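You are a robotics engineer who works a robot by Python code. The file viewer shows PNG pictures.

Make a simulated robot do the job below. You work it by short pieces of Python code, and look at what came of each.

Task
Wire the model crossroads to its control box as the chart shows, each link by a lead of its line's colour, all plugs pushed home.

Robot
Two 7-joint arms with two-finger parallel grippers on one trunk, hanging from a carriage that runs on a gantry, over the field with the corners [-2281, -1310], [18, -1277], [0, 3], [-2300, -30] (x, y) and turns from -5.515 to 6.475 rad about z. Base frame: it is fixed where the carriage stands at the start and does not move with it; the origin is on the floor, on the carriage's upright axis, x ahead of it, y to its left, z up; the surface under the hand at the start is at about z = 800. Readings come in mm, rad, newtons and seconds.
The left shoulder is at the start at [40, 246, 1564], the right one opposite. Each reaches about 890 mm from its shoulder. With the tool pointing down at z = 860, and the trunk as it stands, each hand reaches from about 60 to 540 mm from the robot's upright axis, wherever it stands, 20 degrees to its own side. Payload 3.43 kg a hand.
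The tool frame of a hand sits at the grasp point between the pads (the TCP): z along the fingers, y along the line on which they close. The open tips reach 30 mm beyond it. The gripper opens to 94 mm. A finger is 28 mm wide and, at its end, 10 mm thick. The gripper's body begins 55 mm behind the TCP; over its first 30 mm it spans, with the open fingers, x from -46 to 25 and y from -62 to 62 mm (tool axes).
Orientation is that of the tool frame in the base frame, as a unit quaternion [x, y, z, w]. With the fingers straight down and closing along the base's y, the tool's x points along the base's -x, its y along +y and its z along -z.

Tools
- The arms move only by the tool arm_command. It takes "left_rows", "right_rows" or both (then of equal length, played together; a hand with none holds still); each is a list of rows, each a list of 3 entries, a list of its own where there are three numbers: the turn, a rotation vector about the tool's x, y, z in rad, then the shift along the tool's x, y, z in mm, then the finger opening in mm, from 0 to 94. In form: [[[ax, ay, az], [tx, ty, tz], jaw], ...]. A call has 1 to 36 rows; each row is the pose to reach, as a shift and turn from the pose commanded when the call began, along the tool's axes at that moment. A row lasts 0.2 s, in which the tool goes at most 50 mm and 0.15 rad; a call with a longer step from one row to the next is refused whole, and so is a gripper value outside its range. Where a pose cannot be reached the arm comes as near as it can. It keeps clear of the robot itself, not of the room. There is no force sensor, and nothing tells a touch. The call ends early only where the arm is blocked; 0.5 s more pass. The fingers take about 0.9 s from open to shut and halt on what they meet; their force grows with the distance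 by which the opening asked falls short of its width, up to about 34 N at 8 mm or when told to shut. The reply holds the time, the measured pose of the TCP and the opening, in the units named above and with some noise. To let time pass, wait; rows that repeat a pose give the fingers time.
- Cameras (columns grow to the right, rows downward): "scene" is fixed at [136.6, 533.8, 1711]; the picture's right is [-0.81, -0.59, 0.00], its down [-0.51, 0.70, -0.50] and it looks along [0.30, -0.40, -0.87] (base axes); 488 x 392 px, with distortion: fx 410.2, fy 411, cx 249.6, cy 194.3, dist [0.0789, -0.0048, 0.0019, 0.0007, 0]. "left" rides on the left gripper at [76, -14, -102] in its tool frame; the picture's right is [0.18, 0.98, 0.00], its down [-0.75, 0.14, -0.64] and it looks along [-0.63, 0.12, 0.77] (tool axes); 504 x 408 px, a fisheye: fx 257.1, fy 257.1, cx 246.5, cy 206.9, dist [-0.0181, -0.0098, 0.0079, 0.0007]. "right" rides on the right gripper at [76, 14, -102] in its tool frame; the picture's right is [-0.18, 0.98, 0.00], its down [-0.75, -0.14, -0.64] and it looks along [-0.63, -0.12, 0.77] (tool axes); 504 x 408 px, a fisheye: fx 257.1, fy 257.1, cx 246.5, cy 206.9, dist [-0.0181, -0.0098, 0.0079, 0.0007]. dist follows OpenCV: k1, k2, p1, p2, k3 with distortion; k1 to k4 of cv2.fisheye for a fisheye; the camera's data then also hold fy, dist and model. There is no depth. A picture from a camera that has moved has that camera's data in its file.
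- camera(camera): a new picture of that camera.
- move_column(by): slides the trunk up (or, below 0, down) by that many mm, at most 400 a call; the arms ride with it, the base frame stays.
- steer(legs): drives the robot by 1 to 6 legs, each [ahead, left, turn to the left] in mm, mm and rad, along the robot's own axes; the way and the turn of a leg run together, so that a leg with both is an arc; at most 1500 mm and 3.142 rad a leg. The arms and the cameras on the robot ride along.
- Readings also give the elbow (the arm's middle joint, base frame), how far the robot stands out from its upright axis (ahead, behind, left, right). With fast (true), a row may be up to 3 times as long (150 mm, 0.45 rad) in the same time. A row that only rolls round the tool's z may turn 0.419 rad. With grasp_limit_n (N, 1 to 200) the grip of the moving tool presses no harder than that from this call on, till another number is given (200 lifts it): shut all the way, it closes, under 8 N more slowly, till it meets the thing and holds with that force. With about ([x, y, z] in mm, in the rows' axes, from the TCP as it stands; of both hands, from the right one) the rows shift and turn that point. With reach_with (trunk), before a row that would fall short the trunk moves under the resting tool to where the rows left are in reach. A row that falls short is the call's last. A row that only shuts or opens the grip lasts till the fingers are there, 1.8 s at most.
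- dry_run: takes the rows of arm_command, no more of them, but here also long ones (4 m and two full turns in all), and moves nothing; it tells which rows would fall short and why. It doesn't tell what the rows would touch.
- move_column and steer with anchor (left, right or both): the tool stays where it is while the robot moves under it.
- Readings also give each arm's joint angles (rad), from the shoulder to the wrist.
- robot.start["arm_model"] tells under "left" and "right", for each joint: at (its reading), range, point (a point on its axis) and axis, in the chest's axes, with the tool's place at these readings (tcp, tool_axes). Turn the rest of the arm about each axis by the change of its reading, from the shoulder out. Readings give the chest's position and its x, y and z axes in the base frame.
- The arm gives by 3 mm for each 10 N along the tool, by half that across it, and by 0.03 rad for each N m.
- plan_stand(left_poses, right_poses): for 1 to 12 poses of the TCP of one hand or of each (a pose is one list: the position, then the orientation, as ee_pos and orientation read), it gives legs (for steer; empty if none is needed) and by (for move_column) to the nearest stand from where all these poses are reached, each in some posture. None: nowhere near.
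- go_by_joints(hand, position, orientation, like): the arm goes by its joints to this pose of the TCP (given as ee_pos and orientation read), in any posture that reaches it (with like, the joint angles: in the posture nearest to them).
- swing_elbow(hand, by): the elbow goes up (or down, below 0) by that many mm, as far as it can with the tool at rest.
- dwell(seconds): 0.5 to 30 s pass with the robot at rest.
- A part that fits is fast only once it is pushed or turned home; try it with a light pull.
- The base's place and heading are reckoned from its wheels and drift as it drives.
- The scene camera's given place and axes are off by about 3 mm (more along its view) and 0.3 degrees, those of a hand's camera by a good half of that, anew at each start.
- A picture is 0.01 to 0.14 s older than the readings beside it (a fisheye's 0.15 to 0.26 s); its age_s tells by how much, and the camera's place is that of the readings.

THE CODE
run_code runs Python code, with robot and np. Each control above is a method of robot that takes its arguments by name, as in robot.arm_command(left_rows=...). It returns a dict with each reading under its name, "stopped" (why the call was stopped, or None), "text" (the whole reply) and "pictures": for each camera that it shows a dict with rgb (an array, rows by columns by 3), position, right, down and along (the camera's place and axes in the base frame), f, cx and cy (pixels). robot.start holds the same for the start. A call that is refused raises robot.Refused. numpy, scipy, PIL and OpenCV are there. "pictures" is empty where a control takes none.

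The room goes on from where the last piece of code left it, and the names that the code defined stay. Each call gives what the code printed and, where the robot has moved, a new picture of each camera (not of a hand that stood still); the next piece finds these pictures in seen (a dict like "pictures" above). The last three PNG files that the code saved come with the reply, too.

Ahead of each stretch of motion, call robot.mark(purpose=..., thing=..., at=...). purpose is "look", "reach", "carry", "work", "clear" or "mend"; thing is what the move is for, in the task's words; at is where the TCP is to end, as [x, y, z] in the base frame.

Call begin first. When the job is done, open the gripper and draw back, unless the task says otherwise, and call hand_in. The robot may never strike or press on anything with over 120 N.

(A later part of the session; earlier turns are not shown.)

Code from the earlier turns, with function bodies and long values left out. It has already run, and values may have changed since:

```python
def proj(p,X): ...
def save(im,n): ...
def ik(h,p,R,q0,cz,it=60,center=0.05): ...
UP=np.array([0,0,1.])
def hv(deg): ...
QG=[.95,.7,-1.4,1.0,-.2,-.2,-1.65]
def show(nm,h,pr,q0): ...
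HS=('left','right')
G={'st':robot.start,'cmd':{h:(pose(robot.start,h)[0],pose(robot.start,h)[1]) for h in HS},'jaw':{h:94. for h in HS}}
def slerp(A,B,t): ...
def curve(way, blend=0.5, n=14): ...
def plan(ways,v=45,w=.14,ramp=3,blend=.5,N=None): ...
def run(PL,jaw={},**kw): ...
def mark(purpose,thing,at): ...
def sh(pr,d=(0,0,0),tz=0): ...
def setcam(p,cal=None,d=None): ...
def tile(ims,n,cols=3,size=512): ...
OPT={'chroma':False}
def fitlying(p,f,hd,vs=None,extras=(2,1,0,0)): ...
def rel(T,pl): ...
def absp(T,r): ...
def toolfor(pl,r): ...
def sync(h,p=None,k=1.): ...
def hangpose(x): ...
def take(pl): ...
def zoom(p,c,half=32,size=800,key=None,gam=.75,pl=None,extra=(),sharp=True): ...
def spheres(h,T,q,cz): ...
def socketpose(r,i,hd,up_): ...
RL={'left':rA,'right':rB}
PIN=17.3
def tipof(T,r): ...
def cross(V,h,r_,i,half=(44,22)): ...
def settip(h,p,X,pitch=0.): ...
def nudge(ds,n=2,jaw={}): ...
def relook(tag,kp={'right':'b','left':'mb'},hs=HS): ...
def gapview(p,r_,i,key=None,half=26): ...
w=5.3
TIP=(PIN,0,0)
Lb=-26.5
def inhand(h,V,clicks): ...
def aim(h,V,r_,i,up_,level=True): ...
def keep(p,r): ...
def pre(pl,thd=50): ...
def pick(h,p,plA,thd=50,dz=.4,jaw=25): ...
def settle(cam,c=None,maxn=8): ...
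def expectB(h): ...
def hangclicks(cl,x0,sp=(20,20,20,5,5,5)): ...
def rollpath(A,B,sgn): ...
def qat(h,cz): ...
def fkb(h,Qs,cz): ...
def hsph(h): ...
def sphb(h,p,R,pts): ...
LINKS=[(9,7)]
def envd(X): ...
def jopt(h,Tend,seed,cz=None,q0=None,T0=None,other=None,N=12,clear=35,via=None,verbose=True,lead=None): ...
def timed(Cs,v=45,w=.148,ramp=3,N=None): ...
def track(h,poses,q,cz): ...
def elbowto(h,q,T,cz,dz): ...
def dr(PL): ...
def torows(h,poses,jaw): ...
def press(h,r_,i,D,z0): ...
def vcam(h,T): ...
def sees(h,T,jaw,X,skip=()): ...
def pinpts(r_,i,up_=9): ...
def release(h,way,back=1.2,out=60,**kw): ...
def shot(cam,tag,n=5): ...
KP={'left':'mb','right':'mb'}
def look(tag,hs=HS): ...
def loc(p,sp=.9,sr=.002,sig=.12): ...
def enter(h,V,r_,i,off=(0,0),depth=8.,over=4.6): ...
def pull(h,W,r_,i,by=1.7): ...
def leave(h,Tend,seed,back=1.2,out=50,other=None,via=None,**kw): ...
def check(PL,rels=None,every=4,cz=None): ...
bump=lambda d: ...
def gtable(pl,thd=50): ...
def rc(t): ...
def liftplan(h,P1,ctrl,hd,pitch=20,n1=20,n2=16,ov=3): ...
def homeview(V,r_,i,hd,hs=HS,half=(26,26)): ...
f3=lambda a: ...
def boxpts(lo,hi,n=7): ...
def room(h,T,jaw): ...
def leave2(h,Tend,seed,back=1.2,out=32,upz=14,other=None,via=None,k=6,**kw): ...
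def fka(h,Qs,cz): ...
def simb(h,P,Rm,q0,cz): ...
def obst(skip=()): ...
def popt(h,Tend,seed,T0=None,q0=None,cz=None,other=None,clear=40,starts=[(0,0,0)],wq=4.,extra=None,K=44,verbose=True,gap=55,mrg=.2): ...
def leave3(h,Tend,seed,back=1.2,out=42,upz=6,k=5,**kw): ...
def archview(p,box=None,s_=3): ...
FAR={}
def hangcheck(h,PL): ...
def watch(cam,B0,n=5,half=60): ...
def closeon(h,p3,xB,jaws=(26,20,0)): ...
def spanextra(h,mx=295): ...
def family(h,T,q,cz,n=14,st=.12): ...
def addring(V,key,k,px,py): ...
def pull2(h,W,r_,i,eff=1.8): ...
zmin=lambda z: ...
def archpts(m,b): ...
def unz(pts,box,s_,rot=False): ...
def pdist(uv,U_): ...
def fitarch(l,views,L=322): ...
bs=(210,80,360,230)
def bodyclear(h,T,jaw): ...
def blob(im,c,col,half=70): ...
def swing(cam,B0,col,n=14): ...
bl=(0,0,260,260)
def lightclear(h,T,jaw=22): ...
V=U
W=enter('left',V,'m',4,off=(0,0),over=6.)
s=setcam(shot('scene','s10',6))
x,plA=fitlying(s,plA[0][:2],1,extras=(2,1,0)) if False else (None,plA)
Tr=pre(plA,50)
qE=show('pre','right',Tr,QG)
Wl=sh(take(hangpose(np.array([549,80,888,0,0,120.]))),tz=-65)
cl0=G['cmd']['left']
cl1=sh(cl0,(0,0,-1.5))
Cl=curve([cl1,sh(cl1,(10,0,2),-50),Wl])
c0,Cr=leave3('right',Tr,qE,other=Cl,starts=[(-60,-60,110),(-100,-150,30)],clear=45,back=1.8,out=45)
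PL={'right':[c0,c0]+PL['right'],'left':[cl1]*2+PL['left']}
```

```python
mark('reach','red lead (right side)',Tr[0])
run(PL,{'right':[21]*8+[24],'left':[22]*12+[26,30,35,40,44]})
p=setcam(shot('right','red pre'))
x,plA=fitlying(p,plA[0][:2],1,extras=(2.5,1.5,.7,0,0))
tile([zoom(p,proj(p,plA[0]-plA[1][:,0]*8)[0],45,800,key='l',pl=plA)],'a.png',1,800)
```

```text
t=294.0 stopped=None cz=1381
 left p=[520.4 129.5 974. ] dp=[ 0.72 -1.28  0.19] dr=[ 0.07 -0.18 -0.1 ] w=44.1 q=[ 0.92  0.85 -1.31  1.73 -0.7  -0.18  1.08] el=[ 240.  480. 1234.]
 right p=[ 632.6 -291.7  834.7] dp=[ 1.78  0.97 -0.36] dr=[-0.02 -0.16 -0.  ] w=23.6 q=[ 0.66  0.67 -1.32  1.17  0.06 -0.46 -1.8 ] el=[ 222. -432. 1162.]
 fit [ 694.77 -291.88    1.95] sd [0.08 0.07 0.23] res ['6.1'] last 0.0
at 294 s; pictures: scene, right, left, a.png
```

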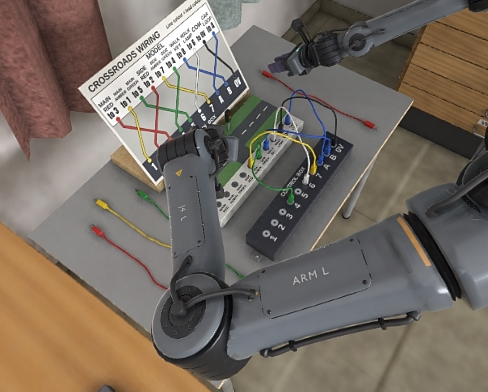

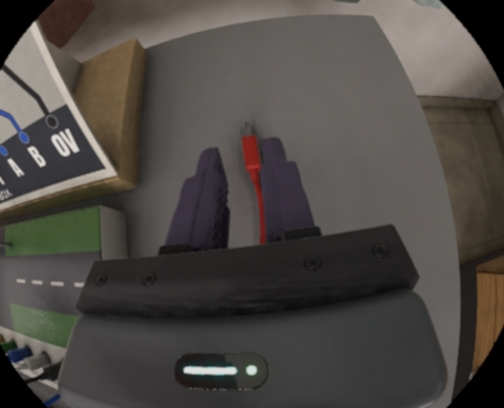

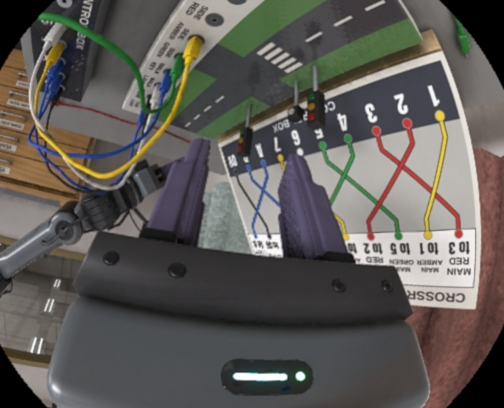

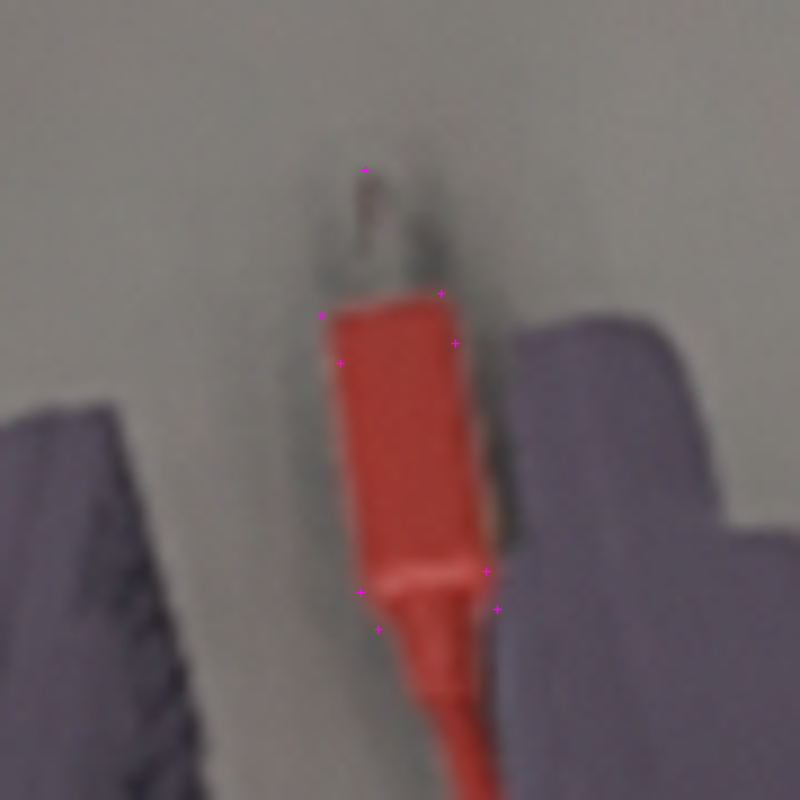

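```python
mark('reach','red lead\'s far plug',gtable(plA,50)[0])
plG=(plA[0]-plA[1][:,0]*.8,plA[1])
q=pick('right',p,plG,thd=50,dz=.2,jaw=24)
RL['right']=(RL['right'][0]+RL['right'][1][:,0]*.3,RL['right'][1])
pl=absp(q['T'],RL['right'])
tile([zoom(q,proj(q,pl[0]-pl[1][:,0]*5)[0],50,800,key='g',pl=pl)],'a.png',1,800)
PL=liftplan('right',(540,-295,1148),[(665,-300,1240),(665,-100,1240),(625,122,1240)],30,n1=18,n2=22,ov=4)
hangcheck('right',PL); check(PL,every=4); print(dr(PL))
```

```text
t=296.2 stopped=None cz=1381
 left p=[520.5 129.4 974. ] dp=[ 0.82 -1.38  0.19] dr=[ 0.07 -0.18 -0.1 ] w=44.1 q=[ 0.92  0.85 -1.31  1.72 -0.7  -0.18  1.07] el=[ 240.  480. 1234.]
 right p=[ 654.5 -294.2  791.3] dp=[-3.27 -1.06  0.54] dr=[ 0.11 -0.05  0.25] w=10.9 q=[ 0.68  0.5  -1.34  0.84  0.08 -0.28 -1.82] el=[ 243. -381. 1142.]
[ 654.6  -293.72  791.45] [ 4.57  0.   45.43]
max step 45.50853383465221
[([456, -302, 766], 159, 6), ([461, -302, 787], 159, 27), ([480, -302, 810], 156, 50), ([510, -293, 840], 146, 80), ([542, -261, 863], 121, 103), ([563, -197, 872], 80, 75), ([569, -112, 872], 68, 73), ([565, -27, 872], 54, 73), ([558, 36, 872], 57, 73), ([553, 69, 872], 61, 73), ([551, 79, 872], 61, 73)]
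0  | [ 658. -293.  792.] [ 0.7  0.5 -1.3  0.8  0.1 -0.3 -1.8]
4  | [ 644. -294.  840.] [ 0.7  0.7 -1.3  1.1  0.1 -0.4 -1.8]
8  | [ 570. -296.  975.] [ 0.6  1.  -1.3  1.8  0.3 -0.6 -1.9]
12  | [ 504. -298. 1109.] [ 0.6  1.3 -1.3  2.2  0.5 -0.8 -2. ]
16  | [ 502. -299. 1166.] [ 0.7  1.4 -1.2  2.3  0.3 -0.8 -1.9]
20  | [ 550. -287. 1219.] [ 0.9  1.4 -1.1  2.3 -0.2 -0.7 -1.6]
24  | [ 602. -185. 1251.] [ 1.   1.  -1.1  2.1 -0.5 -0.7 -1.5]
28  | [ 602.  -10. 1251.] [ 1.1  0.6 -1.2  2.  -0.5 -0.9 -1.6]
32  | [ 588.   89. 1251.] [ 1.2  0.4 -1.2  1.8 -0.4 -1.  -1.6]
35  | [ 586.  100. 1251.] [ 1.2  0.3 -1.2  1.8 -0.4 -1.  -1.6]
right err 0 margin 0.16 clear [ -1   3  12  27  48  76  92  94 104 121 144 168 189 206 218 227 235 244 255 267 278 270 261 253 250 248 248 249 252 255 258 260 262 263 263 263]
rows 36 gap 116
every row is in reach
at 296 s; pictures: scene, right, a.png
```

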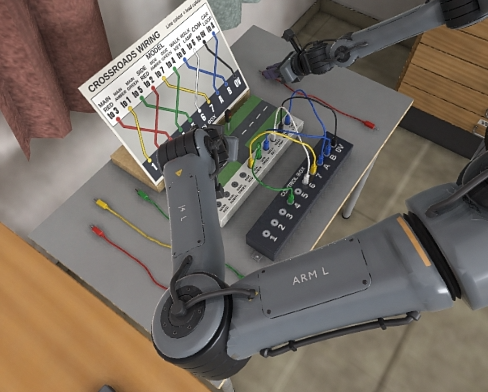

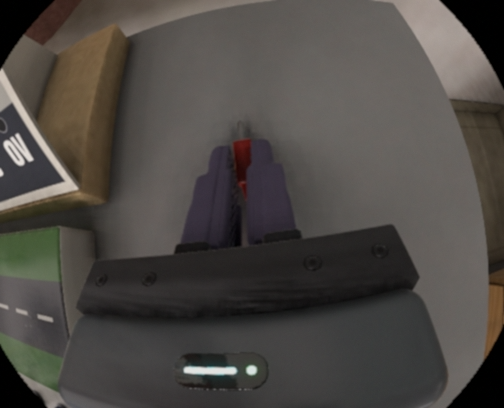

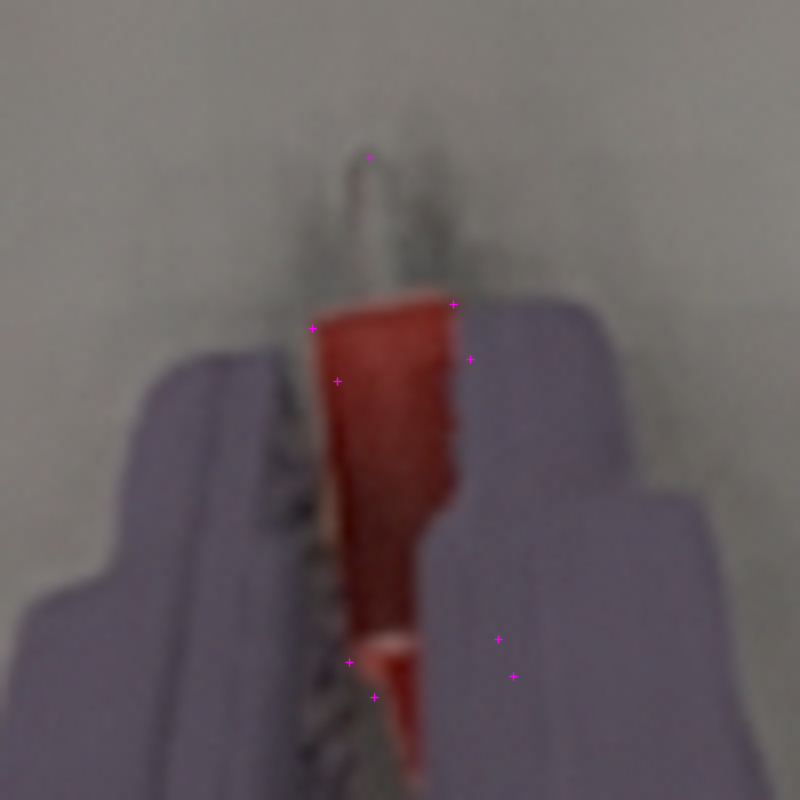

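```python
RL['right']=(RL['right'][0]+RL['right'][1][:,0]*1.2,RL['right'][1])
mark('carry','red lead',PL['right'][-1][0])
r=run(PL)
B0,hd0=expectB('right'); print(B0,hd0)
U_=swing('left',B0,'red',10)
```

```text
t=303.7 stopped=None cz=1380
 left p=[520.9 129.4 974.2] dp=[ 1.22 -1.38  0.39] dr=[ 0.07 -0.18 -0.1 ] w=44.1 q=[ 0.92  0.84 -1.31  1.72 -0.69 -0.18  1.07] el=[ 240.  479. 1236.]
 right p=[ 582.9   99.6 1249.9] dp=[-3.52 -0.08 -1.13] dr=[-0.15  0.2   0.34] w=10.9 q=[ 1.16  0.34 -1.23  1.84 -0.45 -0.98 -1.62] el=[ 346. -335. 1260.]
[552.36  80.06 889.41] 30.000000000000025
[[265.0, 127.3], [262.5, 128.2], [261.3, 128.1], [261.3, 128.1], [261.3, 128.1], [261.3, 128.1], [261.4, 128.1], [261.4, 128.1], [261.4, 128.2], [261.3, 128.1]]
at 305 s; pictures: scene, right
```

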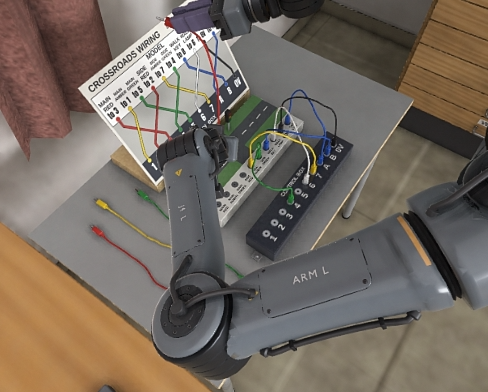

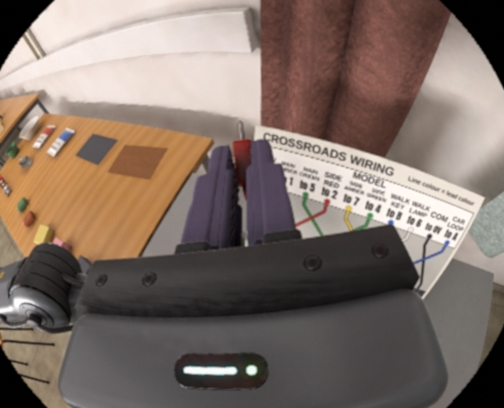

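```python
r=robot.dwell(seconds=1.45); G['st']=r
V=relook('hang',KP,('left',)); p=V['left']; c=blob(p['rgb'],proj(p,B0)[0],'red'); print(c)
tile([zoom(p,c,45,800,key='h',extra=[B0])],'a.png',1,800)
```

```text
loc left [519.72 129.98 973.35] d [-0.44  0.05 -0.16] [ 0.01  0.02 -0.01] rms 0.01 m3 
[258.04 127.67]
at 306 s; pictures: scene, a.png
```

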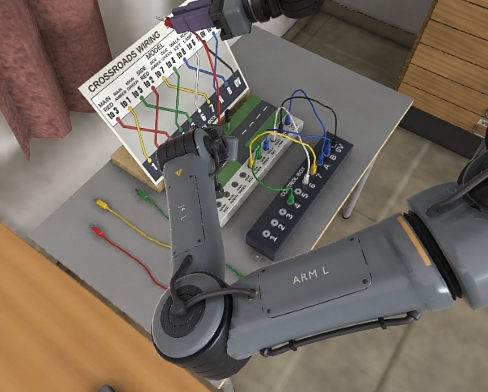

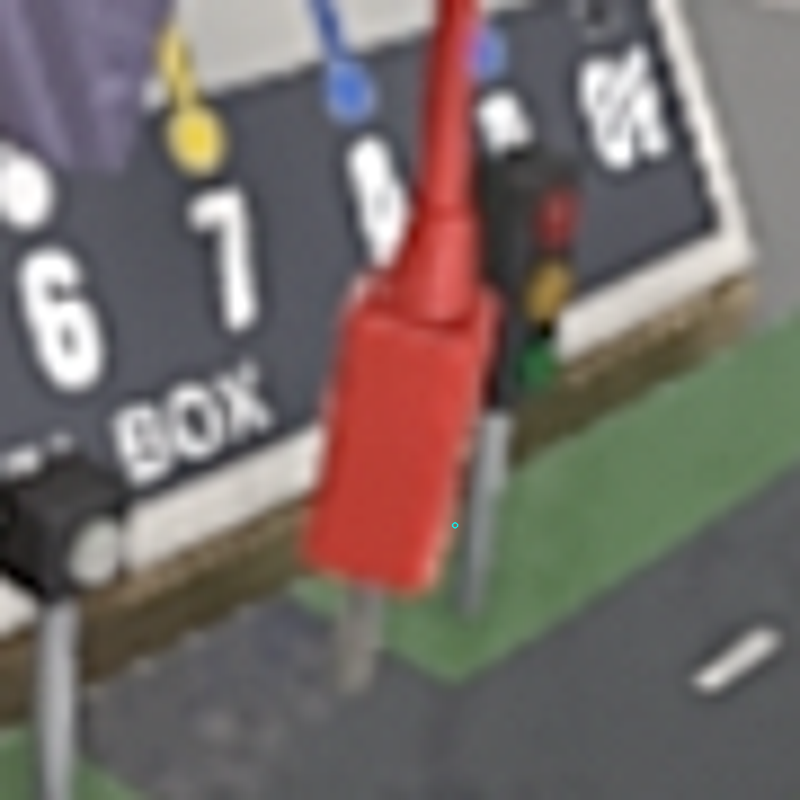

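```python
x0=np.r_[B0,0,0,120]
c1_=[('h',350,700,TIP),('h',303,568,(0,-w,w)),('h',428,594,(0,w,w)),('h',346,314,(Lb,-w,w)),('h',480,336,(Lb,w,w)),('h',503,294,(Lb,w,-w))]
xB=hangclicks(c1_,x0,sp=(10,10,4,3,3,5))
xB[3:5]*=.5; xB[:2]+=1.2*hv(30)[:2]
sync('left',p,.8)
T=take(hangpose(xB)); print(T[0],bodyclear('left',T,36),lightclear('left',T))
PL=plan({'left':[T]},v=22,w=.08,ramp=2.5); check(PL)
mark('reach','red lead\'s hanging plug',T[0])
run(PL,{'left':[44,44,40,40,36,36]})
V=relook('hang3',KP,('left',)); p3=V['left']
tile([zoom(p3,proj(p3,xB[:3]+UP*6)[0],55,800,key='h3',pl=hangpose(xB))],'a.png',1,800)
```

```text
clicks [553.86  88.95 889.22   1.53  -3.39 118.6 ] sd [1.99 2.66 2.13 1.47 1.05 2.22] 
  res [-0.1  0.  -0.6  0.   0.3 -0.4 -0.9  0.4  0.2 -0.6  0.4  0.6]
[545.77 103.87 925.18] {'fingers': 49, 'body': 46, 'rear': 67, 'cam': 75} [106, 128, 177]
0  | [521. 129. 971.] [ 0.9  0.8 -1.3  1.7 -0.7 -0.2  1.1]
4  | [545. 105. 927.] [ 0.9  0.7 -1.4  1.5 -0.6 -0.2  1. ]
5  | [546. 104. 925.] [ 0.9  0.7 -1.4  1.5 -0.6 -0.2  1. ]
left err 0 margin 0.77 clear [70 69 63 54 47 45]
rows 6 gap 116
t=308.1 stopped=None cz=1380
 left p=[546.3 102.8 926. ] dp=[ 0.53 -1.07  0.82] dr=[-0.31  0.17  0.03] w=35.9 q=[ 0.89  0.7  -1.35  1.51 -0.62 -0.16  0.95] el=[ 260.  441. 1213.]
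 right p=[ 582.6  100.  1249.9] dp=[-3.82  0.32 -1.13] dr=[-0.15  0.2   0.34] w=10.9 q=[ 1.16  0.34 -1.23  1.84 -0.45 -0.98 -1.62] el=[ 346. -335. 1260.]
  loc left [545.98 103.96 925.26] d [ 0.13  0.21 -0.15] [ 0.01 -0.01 -0.  ] rms 0.00 m3
at 308 s; pictures: scene, left, a.png
```

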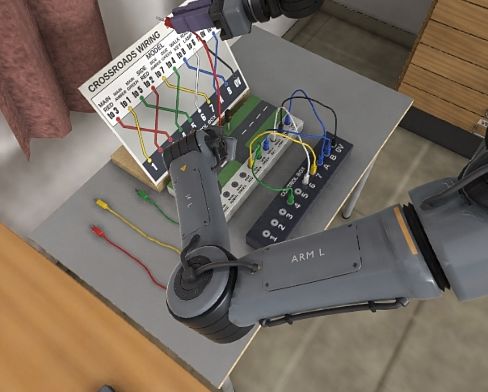

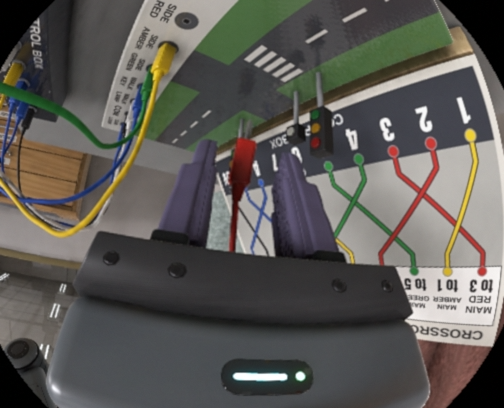

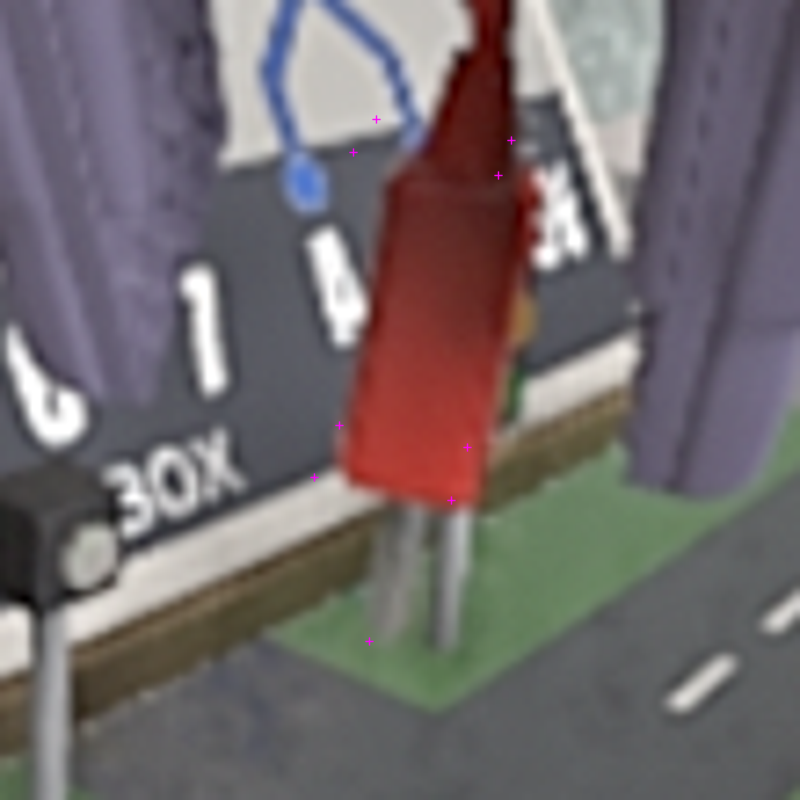

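```python
c3_=[('h3',388,652,TIP),('h3',342,484,(0,-w,w)),('h3',475,513,(0,w,w)),('h3',387,183,(Lb,-w,w)),('h3',525,202,(Lb,w,w))]
xa=hangclicks(c3_,xB,sp=(6,6,3,3,3,5))
print(rel(p3['T'],hangpose(xa))[0])
p4,im=closeon('left',p3,xa)
pr_=setcam(shot('right','hold')); pl=absp(pr_['T'],RL['right'])
tile([im,zoom(pr_,proj(pr_,pl[0])[0],50,800,key='g',pl=pl)],'a.png',2,700)
s=setcam(shot('scene','s11',6)); save(archview(s,bs,7),'b.png'); save(archview(p,bl,4)[::-1,::-1].copy(),'c.png')
```

```text
clicks [554.47  86.63 887.21   1.09  -2.52 119.72] sd [1.   1.46 0.84 1.26 0.85 2.94] 
  res [-0.   0.2 -0.2 -0.8  0.3 -0.  -0.1  0.5  0.1 -0.1]
[ 9.87 -1.96 41.46]
trim [-0.59 -2.88 -2.13]
t=309.1 stopped=None cz=1380
 left p=[546.1 100.3 923.6] dp=[ 0.93 -0.69  0.56] dr=[-0.24  0.17  0.21] w=11.2 q=[ 0.88  0.69 -1.35  1.51 -0.62 -0.16  0.95] el=[ 261.  438. 1208.]
 right p=[ 582.6  100.  1249.8] dp=[-3.82  0.32 -1.23] dr=[-0.15  0.2   0.34] w=10.9 q=[ 1.16  0.34 -1.23  1.84 -0.45 -0.98 -1.62] el=[ 346. -335. 1260.]
  loc left [545.2  101.25 923.19] d [-0.99 -0.03 -0.15] [ 0.    0.03 -0.01] rms 0.01 m3
at 309 s; pictures: scene, left, a.png, b.png, c.png
```

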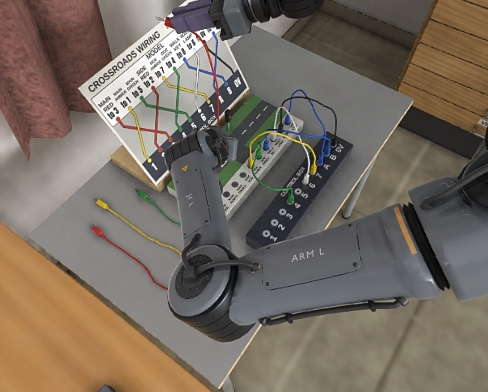

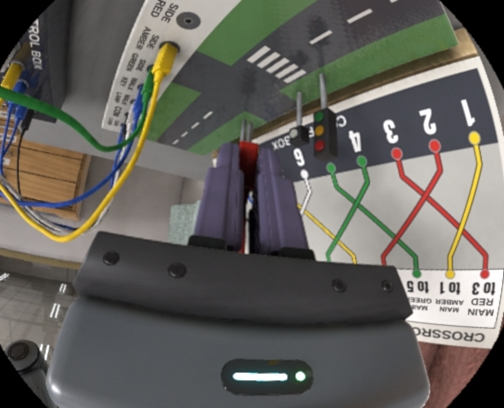

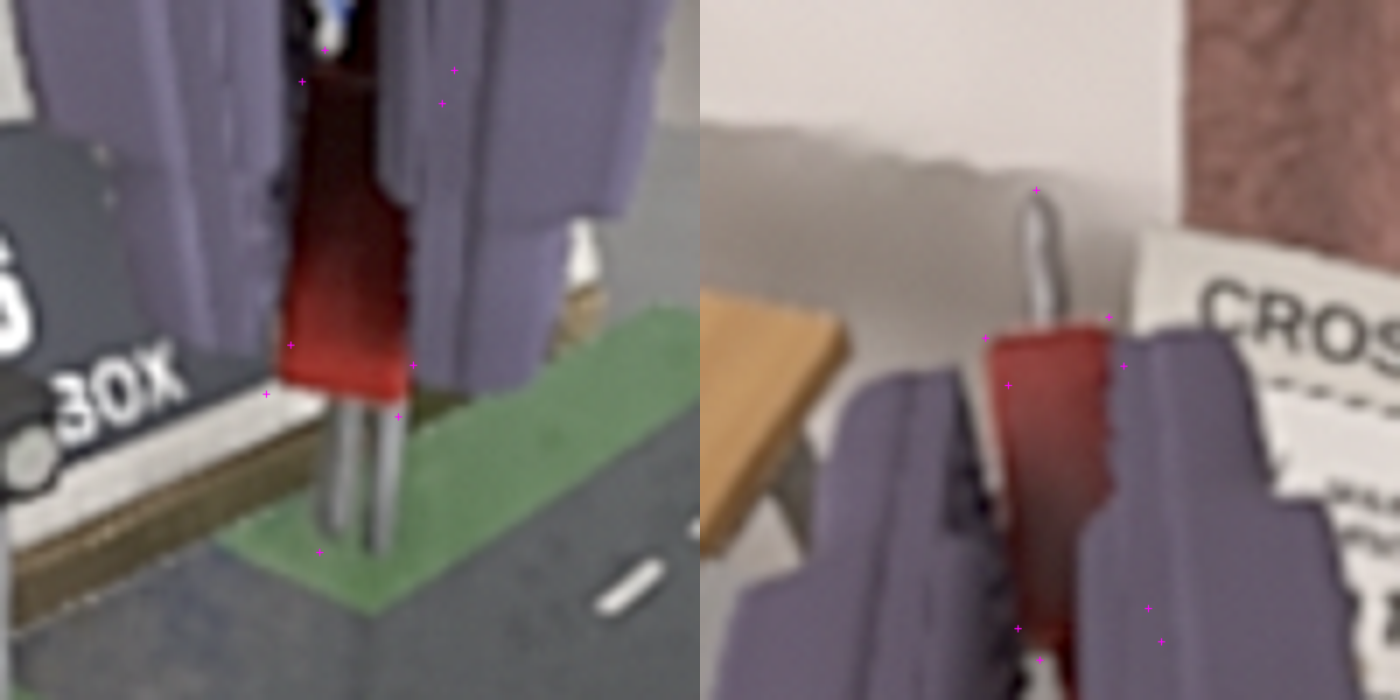

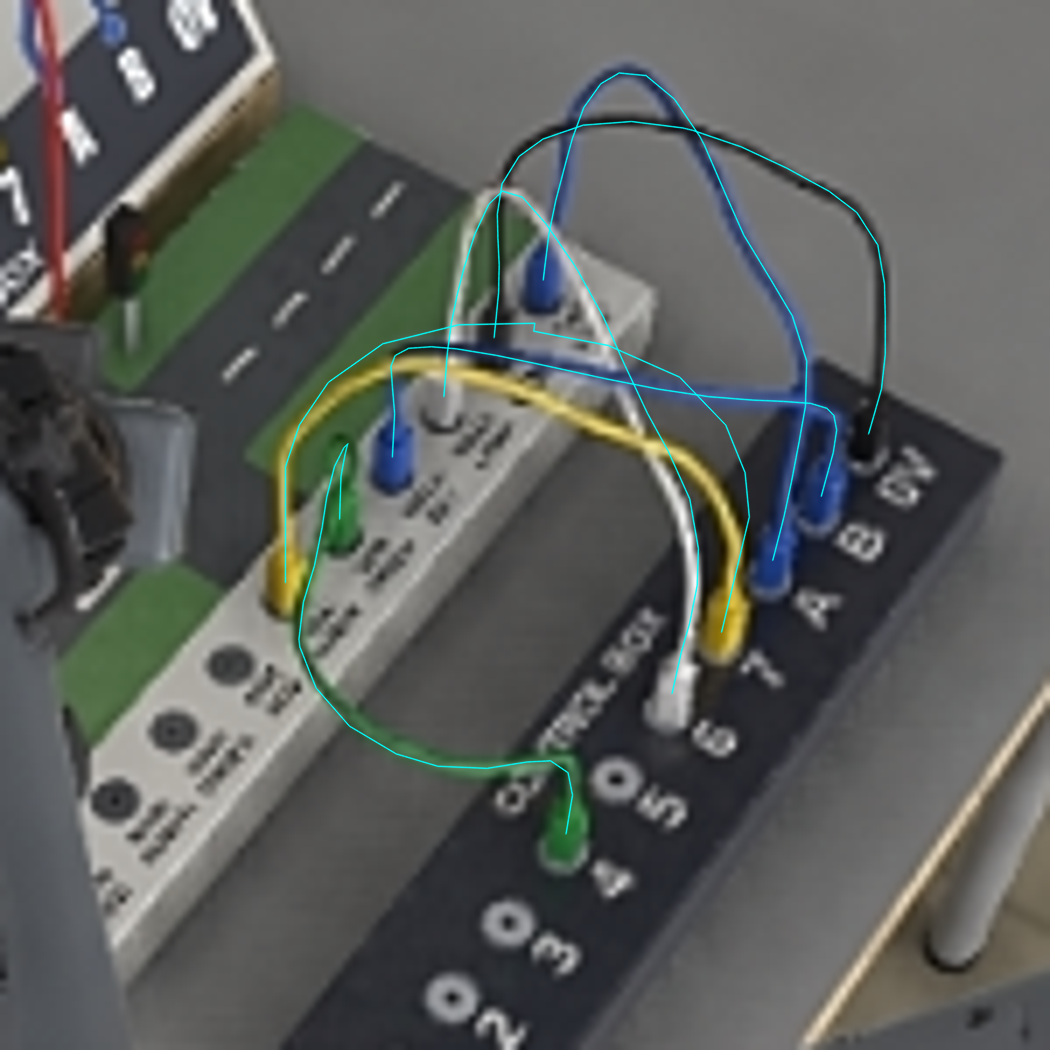

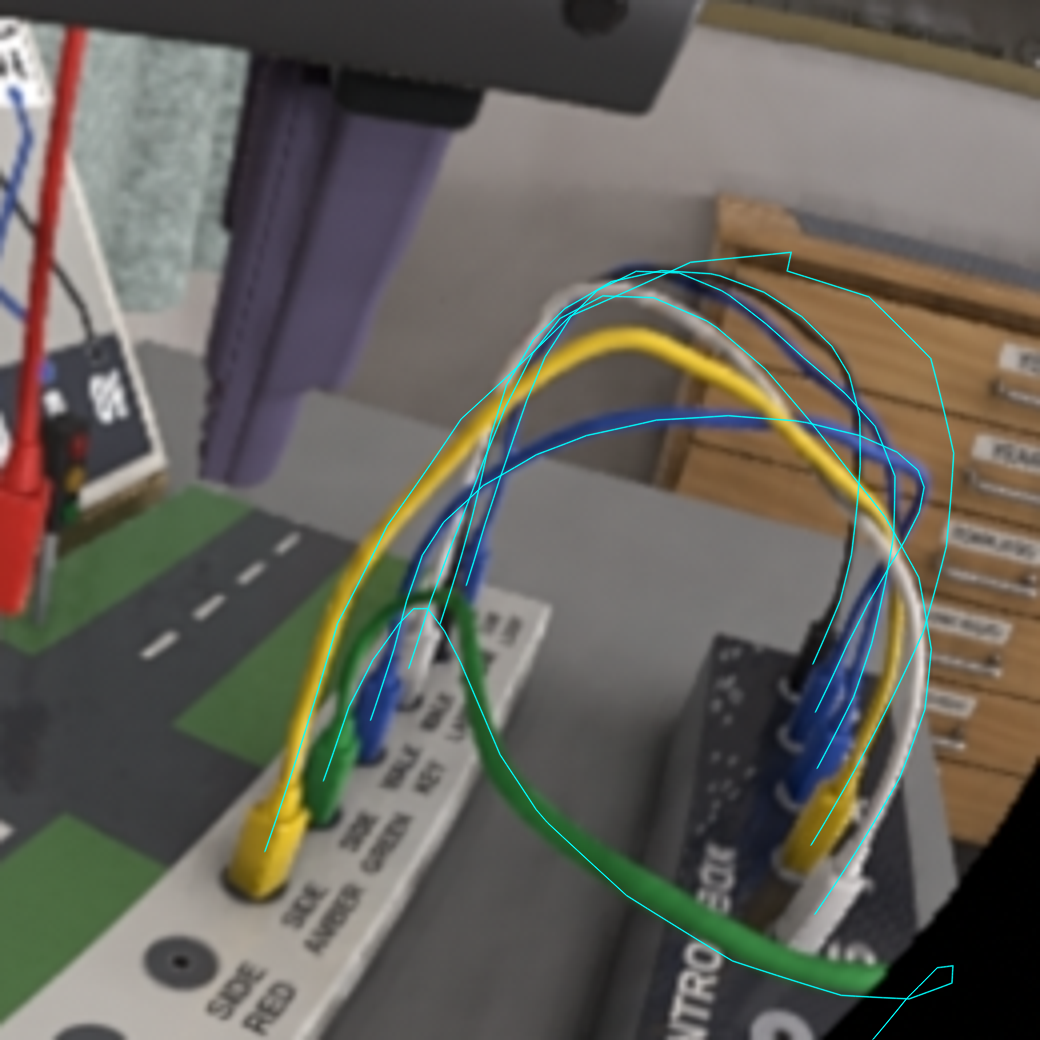

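```python
fitarch((4,6),[(s,unz([(284,540),(284,475),(305,425),(350,385),(420,363),(500,383),(570,415),(640,442),(695,468),(728,520),(733,580)],bs,7)),
 (p,unz([(292,770),(325,645),(365,555),(440,470),(520,390),(580,350),(635,337),(700,365),(770,408),(830,465),(880,525),(898,600),(888,690),(860,760)],bl,4,True))])
RL['left']=(RL['left'][0]+np.array([-1.8,0,2.2]),RL['left'][1])
cz=G['st']['chest position'][2]
for hd_ in (55,62,70,77,85):
    Ts=[toolfor(socketpose('m',3,hd_,u_),RL['left']) for u_ in (0,26)]
    q_,e_,m_,el=ik('left',*Ts[0],[1.03,.35,-1.64,.9,-.84,.4,.3],cz,center=.02)
    print(hd_,bodyclear('left',Ts[0],22),bodyclear('left',Ts[1],11),lightclear('left',Ts[0]),q_.round(2),round(e_,1),round(m_,2))
for hdd in (186,190,194,198,204): 
    T=toolfor(socketpose('b',1,hdd,PIN+9),RL['right']); print(hdd,'right sees left pin',sees('right',T,11,pinpts('m',3)),bodyclear('right',toolfor(socketpose('b',1,hdd,0),RL['right']),21))
hr=toolfor(socketpose('b',1,193,PIN+9),RL['right']); family('right',hr,[.47,.1,-1.8,1.55,.96,-1.2,.6],cz,n=5)
```

```text
cost 13.5 len 324
[[500, 38, 835], [502, 38, 865], [499, 41, 894], [489, 43, 922], [475, 36, 947], [456, 20, 956], [432, 7, 950], [407, -3, 937], [387, -18, 923], [369, -30, 904], [358, -34, 877], [354, -36, 849]]
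55 {'fingers': 20, 'body': 24, 'rear': 49, 'cam': 132} {'fingers': 20, 'body': 33, 'rear': 64, 'cam': 125} [7, 33, 89] [ 1.15  0.07 -2.21  0.5  -0.76  1.    0.13] 0.0 0.36
62 {'fingers': 22, 'body': 16, 'rear': 42, 'cam': 124} {'fingers': 22, 'body': 28, 'rear': 59, 'cam': 117} [16, 40, 94] [ 1.11  0.16 -1.93  0.57 -0.92  0.78  0.05] 0.0 0.54
70 {'fingers': 24, 'body': 7, 'rear': 34, 'cam': 116} {'fingers': 24, 'body': 21, 'rear': 52, 'cam': 108} [25, 47, 101] [ 1.05  0.29 -1.7   0.75 -0.94  0.56  0.12] 0.0 0.53
77 {'fingers': 26, 'body': 0, 'rear': 28, 'cam': 107} {'fingers': 26, 'body': 15, 'rear': 46, 'cam': 99} [32, 52, 108] [ 0.99  0.39 -1.58  0.9  -0.89  0.42  0.23] 0.0 0.57
85 {'fingers': 27, 'body': 1, 'rear': 21, 'cam': 98} {'fingers': 26, 'body': 8, 'rear': 38, 'cam': 88} [39, 58, 117] [ 0.92  0.47 -1.48  1.04 -0.83  0.29  0.35] 0.0 0.64
186 right sees left pin in view True hidden [1 1 1 1] nearest lead 29 uv [190. 174.] {'fingers': 43, 'body': 41, 'rear': 71, 'cam': 132}
190 right sees left pin in view True hidden [0 0 0 0] nearest lead 25 uv [181. 174.] {'fingers': 41, 'body': 39, 'rear': 69, 'cam': 128}
194 right sees left pin in view True hidden [0 0 0 0] nearest lead 21 uv [172. 174.] {'fingers': 38, 'body': 36, 'rear': 66, 'cam': 124}
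198 right sees left pin in view True hidden [0 0 0 0] nearest lead 17 uv [163. 173.] {'fingers': 36, 'body': 34, 'rear': 64, 'cam': 119}
204 right sees left pin in view True hidden [0 0 0 0] nearest lead 10 uv [150. 172.] {'fingers': 33, 'body': 31, 'rear': 61, 'cam': 112}
[-0.05 -0.15 -1.21  1.48  1.07 -0.8  -0.11] margin 0.25 [  34. -166. 1050.]
[ 0.06 -0.1  -1.34  1.47  1.1  -0.91  0.01] margin 0.30 [  66. -182. 1047.]
[ 0.16 -0.06 -1.46  1.47  1.12 -1.01  0.14] margin 0.34 [  98. -195. 1049.]
[ 0.27 -0.03 -1.58  1.47  1.1  -1.11  0.29] margin 0.37 [ 129. -205. 1055.]
[ 0.37 -0.01 -1.68  1.48  1.05 -1.19  0.45] margin 0.39 [ 158. -212. 1063.]
[ 0.45  0.01 -1.77  1.5   0.97 -1.26  0.62] margin 0.41 [ 182. -219. 1073.]
[ 0.52  0.02 -1.82  1.52  0.85 -1.31  0.79] margin 0.42 [ 203. -224. 1082.]
[ 0.58  0.04 -1.86  1.54  0.71 -1.34  0.97] margin 0.44 [ 219. -228. 1092.]
[ 0.63  0.04 -1.88  1.56  0.56 -1.37  1.14] margin 0.45 [ 232. -232. 1100.]
[ 0.67  0.05 -1.89  1.58  0.4  -1.38  1.31] margin 0.45 [ 243. -234. 1108.]
[ 0.7   0.05 -1.89  1.59  0.23 -1.39  1.48] margin 0.45 [ 252. -234. 1115.]
at 309 s; pictures: none, as the robot has not moved
```

```python
hl=toolfor(socketpose('m',3,72,PIN+9),RL['left']); hr=toolfor(socketpose('b',1,192,PIN+9),RL['right']); cl_=G['cmd']['left']
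ml=(np.array([524,100,895.]),slerp(cl_[1],hl[1],.85))
Cl=curve([cl_,ml,hl])
Cr=popt('right',hr,[.42,.01,-1.74,1.49,1.,-1.23,.55],other=Cl,starts=[(-120,-60,60),(-80,0,100)],clear=40,extra=spanextra('right'),wq=1.5,mrg=.22,gap=65)
PL=timed({'right':Cr,'left':Cl}); check(PL,RL,every=3); print(dr(PL))
print([min(lightclear('left',T_)) for T_ in PL['left']]); print([min(bodyclear('left',T_,11).values()) for T_ in PL['left']]); print([min(bodyclear('right',T_,11).values()) for T_ in PL['right']])
```

```text
start (-120, -60, 60) cost 9.2 rows 26 short 1 other 65 margin 0.33 mid [ 385.  111. 1073.] q [ 0.45 -0.   -1.77  1.48  1.   -1.26  0.6 ]
start (-80, 0, 100) cost 9.2 rows 25 short 1 other 64 margin 0.22 mid [ 398.  129. 1105.] q [ 0.45 -0.   -1.77  1.49  0.99 -1.27  0.61]
0  | [ 585.  100. 1250.] [ 1.2  0.3 -1.2  1.8 -0.4 -1.  -1.6] | [545. 101. 923.] [ 0.9  0.7 -1.3  1.5 -0.6 -0.2  0.9] span 308
3  | [ 547.  101. 1227.] [ 1.1  0.3 -1.3  1.9 -0.3 -1.2 -1.5] | [543. 101. 920.] [ 0.9  0.7 -1.4  1.5 -0.6 -0.1  0.9] span 287
6  | [ 499.  104. 1200.] [ 1.1  0.3 -1.4  2.  -0.  -1.5 -1.2] | [540. 101. 916.] [ 0.9  0.7 -1.4  1.4 -0.7 -0.   0.8] span 270
9  | [ 453.  110. 1170.] [ 1.1  0.2 -1.5  2.   0.2 -1.7 -0.9] | [537. 101. 912.] [ 1.   0.6 -1.4  1.4 -0.7  0.1  0.7] span 258
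12  | [ 415.  120. 1131.] [ 1.   0.1 -1.6  2.   0.3 -1.8 -0.6] | [534. 100. 908.] [ 1.   0.6 -1.4  1.3 -0.8  0.2  0.6] span 243
15  | [ 383.  139. 1080.] [ 0.9  0.  -1.7  1.9  0.4 -1.8 -0.3] | [530. 100. 903.] [ 1.   0.6 -1.5  1.2 -0.8  0.2  0.6] span 227
18  | [ 353.  162. 1021.] [ 0.9 -0.  -1.8  1.8  0.6 -1.7 -0. ] | [527. 100. 898.] [ 1.   0.5 -1.5  1.2 -0.8  0.3  0.5] span 219
21  | [328. 177. 962.] [ 0.7 -0.1 -1.9  1.6  0.7 -1.6  0.2] | [522.  99. 891.] [ 1.1  0.5 -1.6  1.1 -0.9  0.4  0.4] span 216
24  | [320. 168. 910.] [ 0.6 -0.1 -1.9  1.5  0.9 -1.4  0.4] | [515.  97. 878.] [ 1.1  0.4 -1.6  1.  -0.9  0.4  0.3] span 198
27  | [326. 141. 876.] [ 0.5 -0.  -1.8  1.5  1.  -1.3  0.6] | [506.  93. 863.] [ 1.1  0.4 -1.7  1.  -0.9  0.5  0.2] span 166
28  | [326. 139. 875.] [ 0.5 -0.  -1.8  1.5  1.  -1.3  0.6] | [506.  93. 862.] [ 1.1  0.4 -1.7  0.9 -0.9  0.5  0.2] span 165
right err 0 margin 0.22 clear [263 265 259 246 234 225 217 212 209 201 190 178 164 151 140 126 106  86  69  56  50  49  53  52  47  32  19  12  11]
left err 0 margin 0.57 clear [46 47 48 47 46 44 43 42 41 40 38 37 36 35 34 33 33 32 31 30 29 28 27 26 24 18 12  9  8]
rows 29 gap 64
right hand would fall short: row 14, 15, 16, 17, 18, 19, 20, 21, 22, 23, 24, 25, 26, 27, 28, 29 (row 14: the arm would meet the robot's body; short by 9.0 mm and 0.07 rad; another posture of the arm reaches the last pose; with reach_with the robot looks for a place from which the rows are in reach)
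[103, 102, 100, 98, 96, 95, 92, 90, 88, 86, 83, 81, 79, 76, 74, 71, 69, 66, 63, 60, 56, 53, 49, 45, 40, 36, 32, 31, 31]
[43, 43, 43, 42, 42, 43, 43, 43, 42, 40, 39, 38, 37, 36, 35, 34, 34, 34, 33, 33, 34, 34, 33, 33, 31, 29, 24, 21, 20]
[280, 271, 253, 236, 221, 211, 204, 202, 203, 203, 194, 182, 171, 162, 155, 139, 120, 104, 91, 82, 70, 61, 57, 55, 52, 44, 35, 32, 31]
at 309 s; pictures: scene
```

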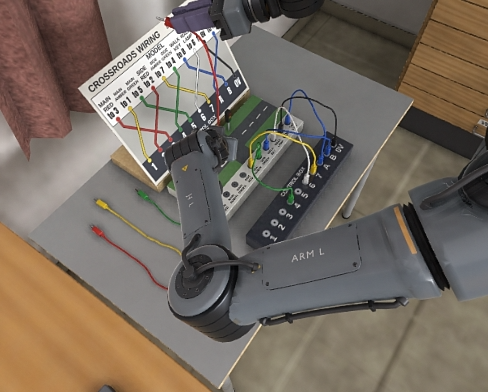

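```python
yl=lambda ymax:(lambda P,Rm,s,oth:np.c_[spanextra('right')(P,Rm,s,oth),np.maximum(P[:,:,1]-np.maximum(np.maximum(ymax,P[:,:1,1]+2-s*150),P[:,-1:,1]+5-(1-s)*200),0)/6])
res_={}
for ym,seed in ((50,[.42,.01,-1.74,1.49,1.,-1.23,.55]),(50,[.16,-.06,-1.46,1.47,1.12,-1.01,.14]),(90,[.16,-.06,-1.46,1.47,1.12,-1.01,.14])):
    Cr=popt('right',hr,seed,other=Cl,starts=[(-120,-60,60)],clear=38,extra=yl(ym),wq=1.5,mrg=.22,gap=65)
    PL=timed({'right':Cr,'left':Cl}); check({'right':PL['right']},every=3); t_=dr(PL); print(t_); res_[(ym,seed[0])]=PL
```

```text
start (-120, -60, 60) cost 9.9 rows 26 short 2 other 85 margin 0.32 mid [ 366.   49. 1043.] q [ 0.41 -0.01 -1.73  1.47  1.04 -1.23  0.52]
0  | [ 585.   99. 1249.] [ 1.2  0.3 -1.2  1.8 -0.4 -1.  -1.6]
3  | [ 546.   85. 1208.] [ 1.   0.4 -1.2  2.  -0.3 -1.2 -1.5]
6  | [ 496.   68. 1162.] [ 0.9  0.4 -1.3  2.1 -0.1 -1.3 -1.3]
9  | [ 445.   53. 1118.] [ 0.9  0.4 -1.5  2.2  0.2 -1.4 -1. ]
12  | [ 399.   46. 1075.] [ 0.8  0.4 -1.6  2.2  0.3 -1.5 -0.8]
15  | [ 355.   52. 1031.] [ 0.8  0.4 -1.7  2.2  0.5 -1.5 -0.5]
18  | [313.  71. 985.] [ 0.8  0.3 -1.9  2.1  0.7 -1.5 -0.2]
21  | [284.  98. 938.] [ 0.7  0.2 -2.   1.9  0.9 -1.4  0.1]
24  | [292. 123. 899.] [ 0.5  0.1 -1.9  1.7  1.  -1.3  0.3]
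27  | [324. 138. 876.] [ 0.4 -0.  -1.7  1.5  1.  -1.2  0.5]
28  | [326. 139. 875.] [ 0.4 -0.  -1.7  1.5  1.  -1.2  0.5]
right err 0 margin 0.32 clear [263 261 248 228 210 194 180 168 149 132 118 100  84  73  65  63  67  65  49  40  40  45  50  47  35  25  16  12  11]
rows 29 gap 68
every row is in reach
start (-120, -60, 60) cost 9.9 rows 26 short 1 other 76 margin 0.33 mid [ 363.   49. 1027.] q [ 0.17 -0.07 -1.47  1.45  1.14 -1.02  0.15]
0  | [ 585.   99. 1249.] [ 1.2  0.3 -1.2  1.8 -0.4 -1.  -1.6]
3  | [ 549.   86. 1204.] [ 1.   0.4 -1.2  1.9 -0.3 -1.1 -1.5]
6  | [ 503.   70. 1155.] [ 0.9  0.4 -1.3  2.  -0.  -1.2 -1.3]
9  | [ 455.   55. 1109.] [ 0.8  0.5 -1.4  2.1  0.2 -1.3 -1.2]
12  | [ 408.   47. 1067.] [ 0.7  0.5 -1.5  2.2  0.4 -1.3 -1. ]
15  | [ 362.   49. 1027.] [ 0.6  0.5 -1.6  2.2  0.6 -1.3 -0.8]
18  | [318.  65. 987.] [ 0.5  0.4 -1.7  2.1  0.8 -1.3 -0.6]
21  | [284.  90. 946.] [ 0.4  0.3 -1.7  2.   1.  -1.2 -0.4]
24  | [283. 116. 909.] [ 0.3  0.1 -1.6  1.8  1.1 -1.1 -0.2]
27  | [316. 135. 880.] [ 0.2 -0.  -1.5  1.5  1.1 -1.   0.1]
29  | [326. 139. 875.] [ 0.2 -0.1 -1.5  1.5  1.1 -1.   0.1]
right err 0 margin 0.33 clear [263 260 246 224 204 186 170 157 143 125 109  94  78  66  59  59  63  66  51  42  40  44  50  53  46  35  25  16  12  11]
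rows 30 gap 56
every row is in reach
start (-120, -60, 60) cost 9.8 rows 26 short 2 other 65 margin 0.32 mid [ 370.   70. 1042.] q [ 0.14 -0.08 -1.44  1.45  1.14 -0.99  0.12]
0  | [ 585.   99. 1249.] [ 1.2  0.3 -1.2  1.8 -0.4 -1.  -1.6]
3  | [ 549.   88. 1208.] [ 1.   0.4 -1.2  1.9 -0.3 -1.1 -1.5]
6  | [ 502.   79. 1161.] [ 0.9  0.4 -1.3  2.  -0.  -1.2 -1.3]
9  | [ 452.   75. 1116.] [ 0.8  0.4 -1.4  2.1  0.2 -1.3 -1.1]
12  | [ 405.   72. 1074.] [ 0.7  0.4 -1.5  2.1  0.5 -1.3 -1. ]
15  | [ 359.   70. 1032.] [ 0.6  0.4 -1.6  2.2  0.7 -1.2 -0.8]
18  | [313.  78. 987.] [ 0.5  0.4 -1.7  2.1  1.  -1.2 -0.6]
21  | [281.  99. 940.] [ 0.3  0.2 -1.7  1.9  1.1 -1.1 -0.4]
24  | [290. 122. 899.] [ 0.2  0.1 -1.6  1.7  1.1 -1.  -0.1]
27  | [324. 138. 876.] [ 0.1 -0.1 -1.4  1.5  1.1 -1.   0.1]
28  | [326. 139. 875.] [ 0.1 -0.1 -1.4  1.5  1.1 -1.   0.1]
right err 0 margin 0.32 clear [263 261 247 227 207 190 174 162 151 139 125 111  96  85  80  79  76  60  48  41  40  45  52  49  36  26  17  12  11]
rows 29 gap 46
every row is in reach
at 309 s; pictures: scene
```

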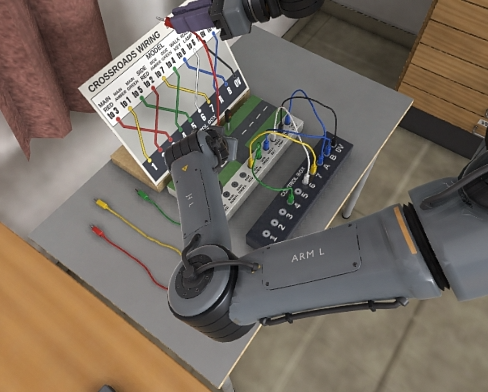

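```python
PL=res_[(50,.42)]
t_=dr({h:PL[h]+[sh(PL[h][-1],(0,0,-d_)) for d_ in (10,20,33)] for h in HS}); print(t_); assert 'every row' in t_
mark('carry','red lead to SIDE RED and socket 2',hr[0])
run(PL)
V=relook('hover',KP)
tile(cross(V,'left','m',3)+cross(V,'right','b',1,half=(44,28))[:1],'a.png',2,800)
```

```text
every row is in reach
t=315.4 stopped=None cz=1381
 left p=[505.7  92.1 861.3] dp=[-0.18 -0.92 -0.47] dr=[ 0.06 -0.04  0.09] w=11.1 q=[ 1.08  0.39 -1.69  0.95 -0.89  0.5   0.25] el=[ 325.  349. 1226.]
 right p=[321.2 139.9 874.9] dp=[-4.89  0.74  0.2 ] dr=[-0.33 -0.04  0.21] w=10.9 q=[ 0.44 -0.01 -1.78  1.48  1.03 -1.26  0.57] el=[ 179. -215. 1074.]
  loc left [506.5   92.36 860.83] d [ 0.91 -0.41 -0.27] [ 0.    0.   -0.13] rms 0.11 m1 m2 m3 b1 b2 
  loc right [322.02 138.41 873.91] d [ 0.66 -1.03  0.07] [0.08 0.   0.15] rms 0.13 m3 b0 b1 b2 b4 
left tip-hole [ 0.64 -0.74  7.59] axis [ 0. -0. -1.]
right tip-hole [-4.14 -0.71  7.69] axis [-0. -0. -1.]
at 315 s; pictures: scene, right, left, a.png
```

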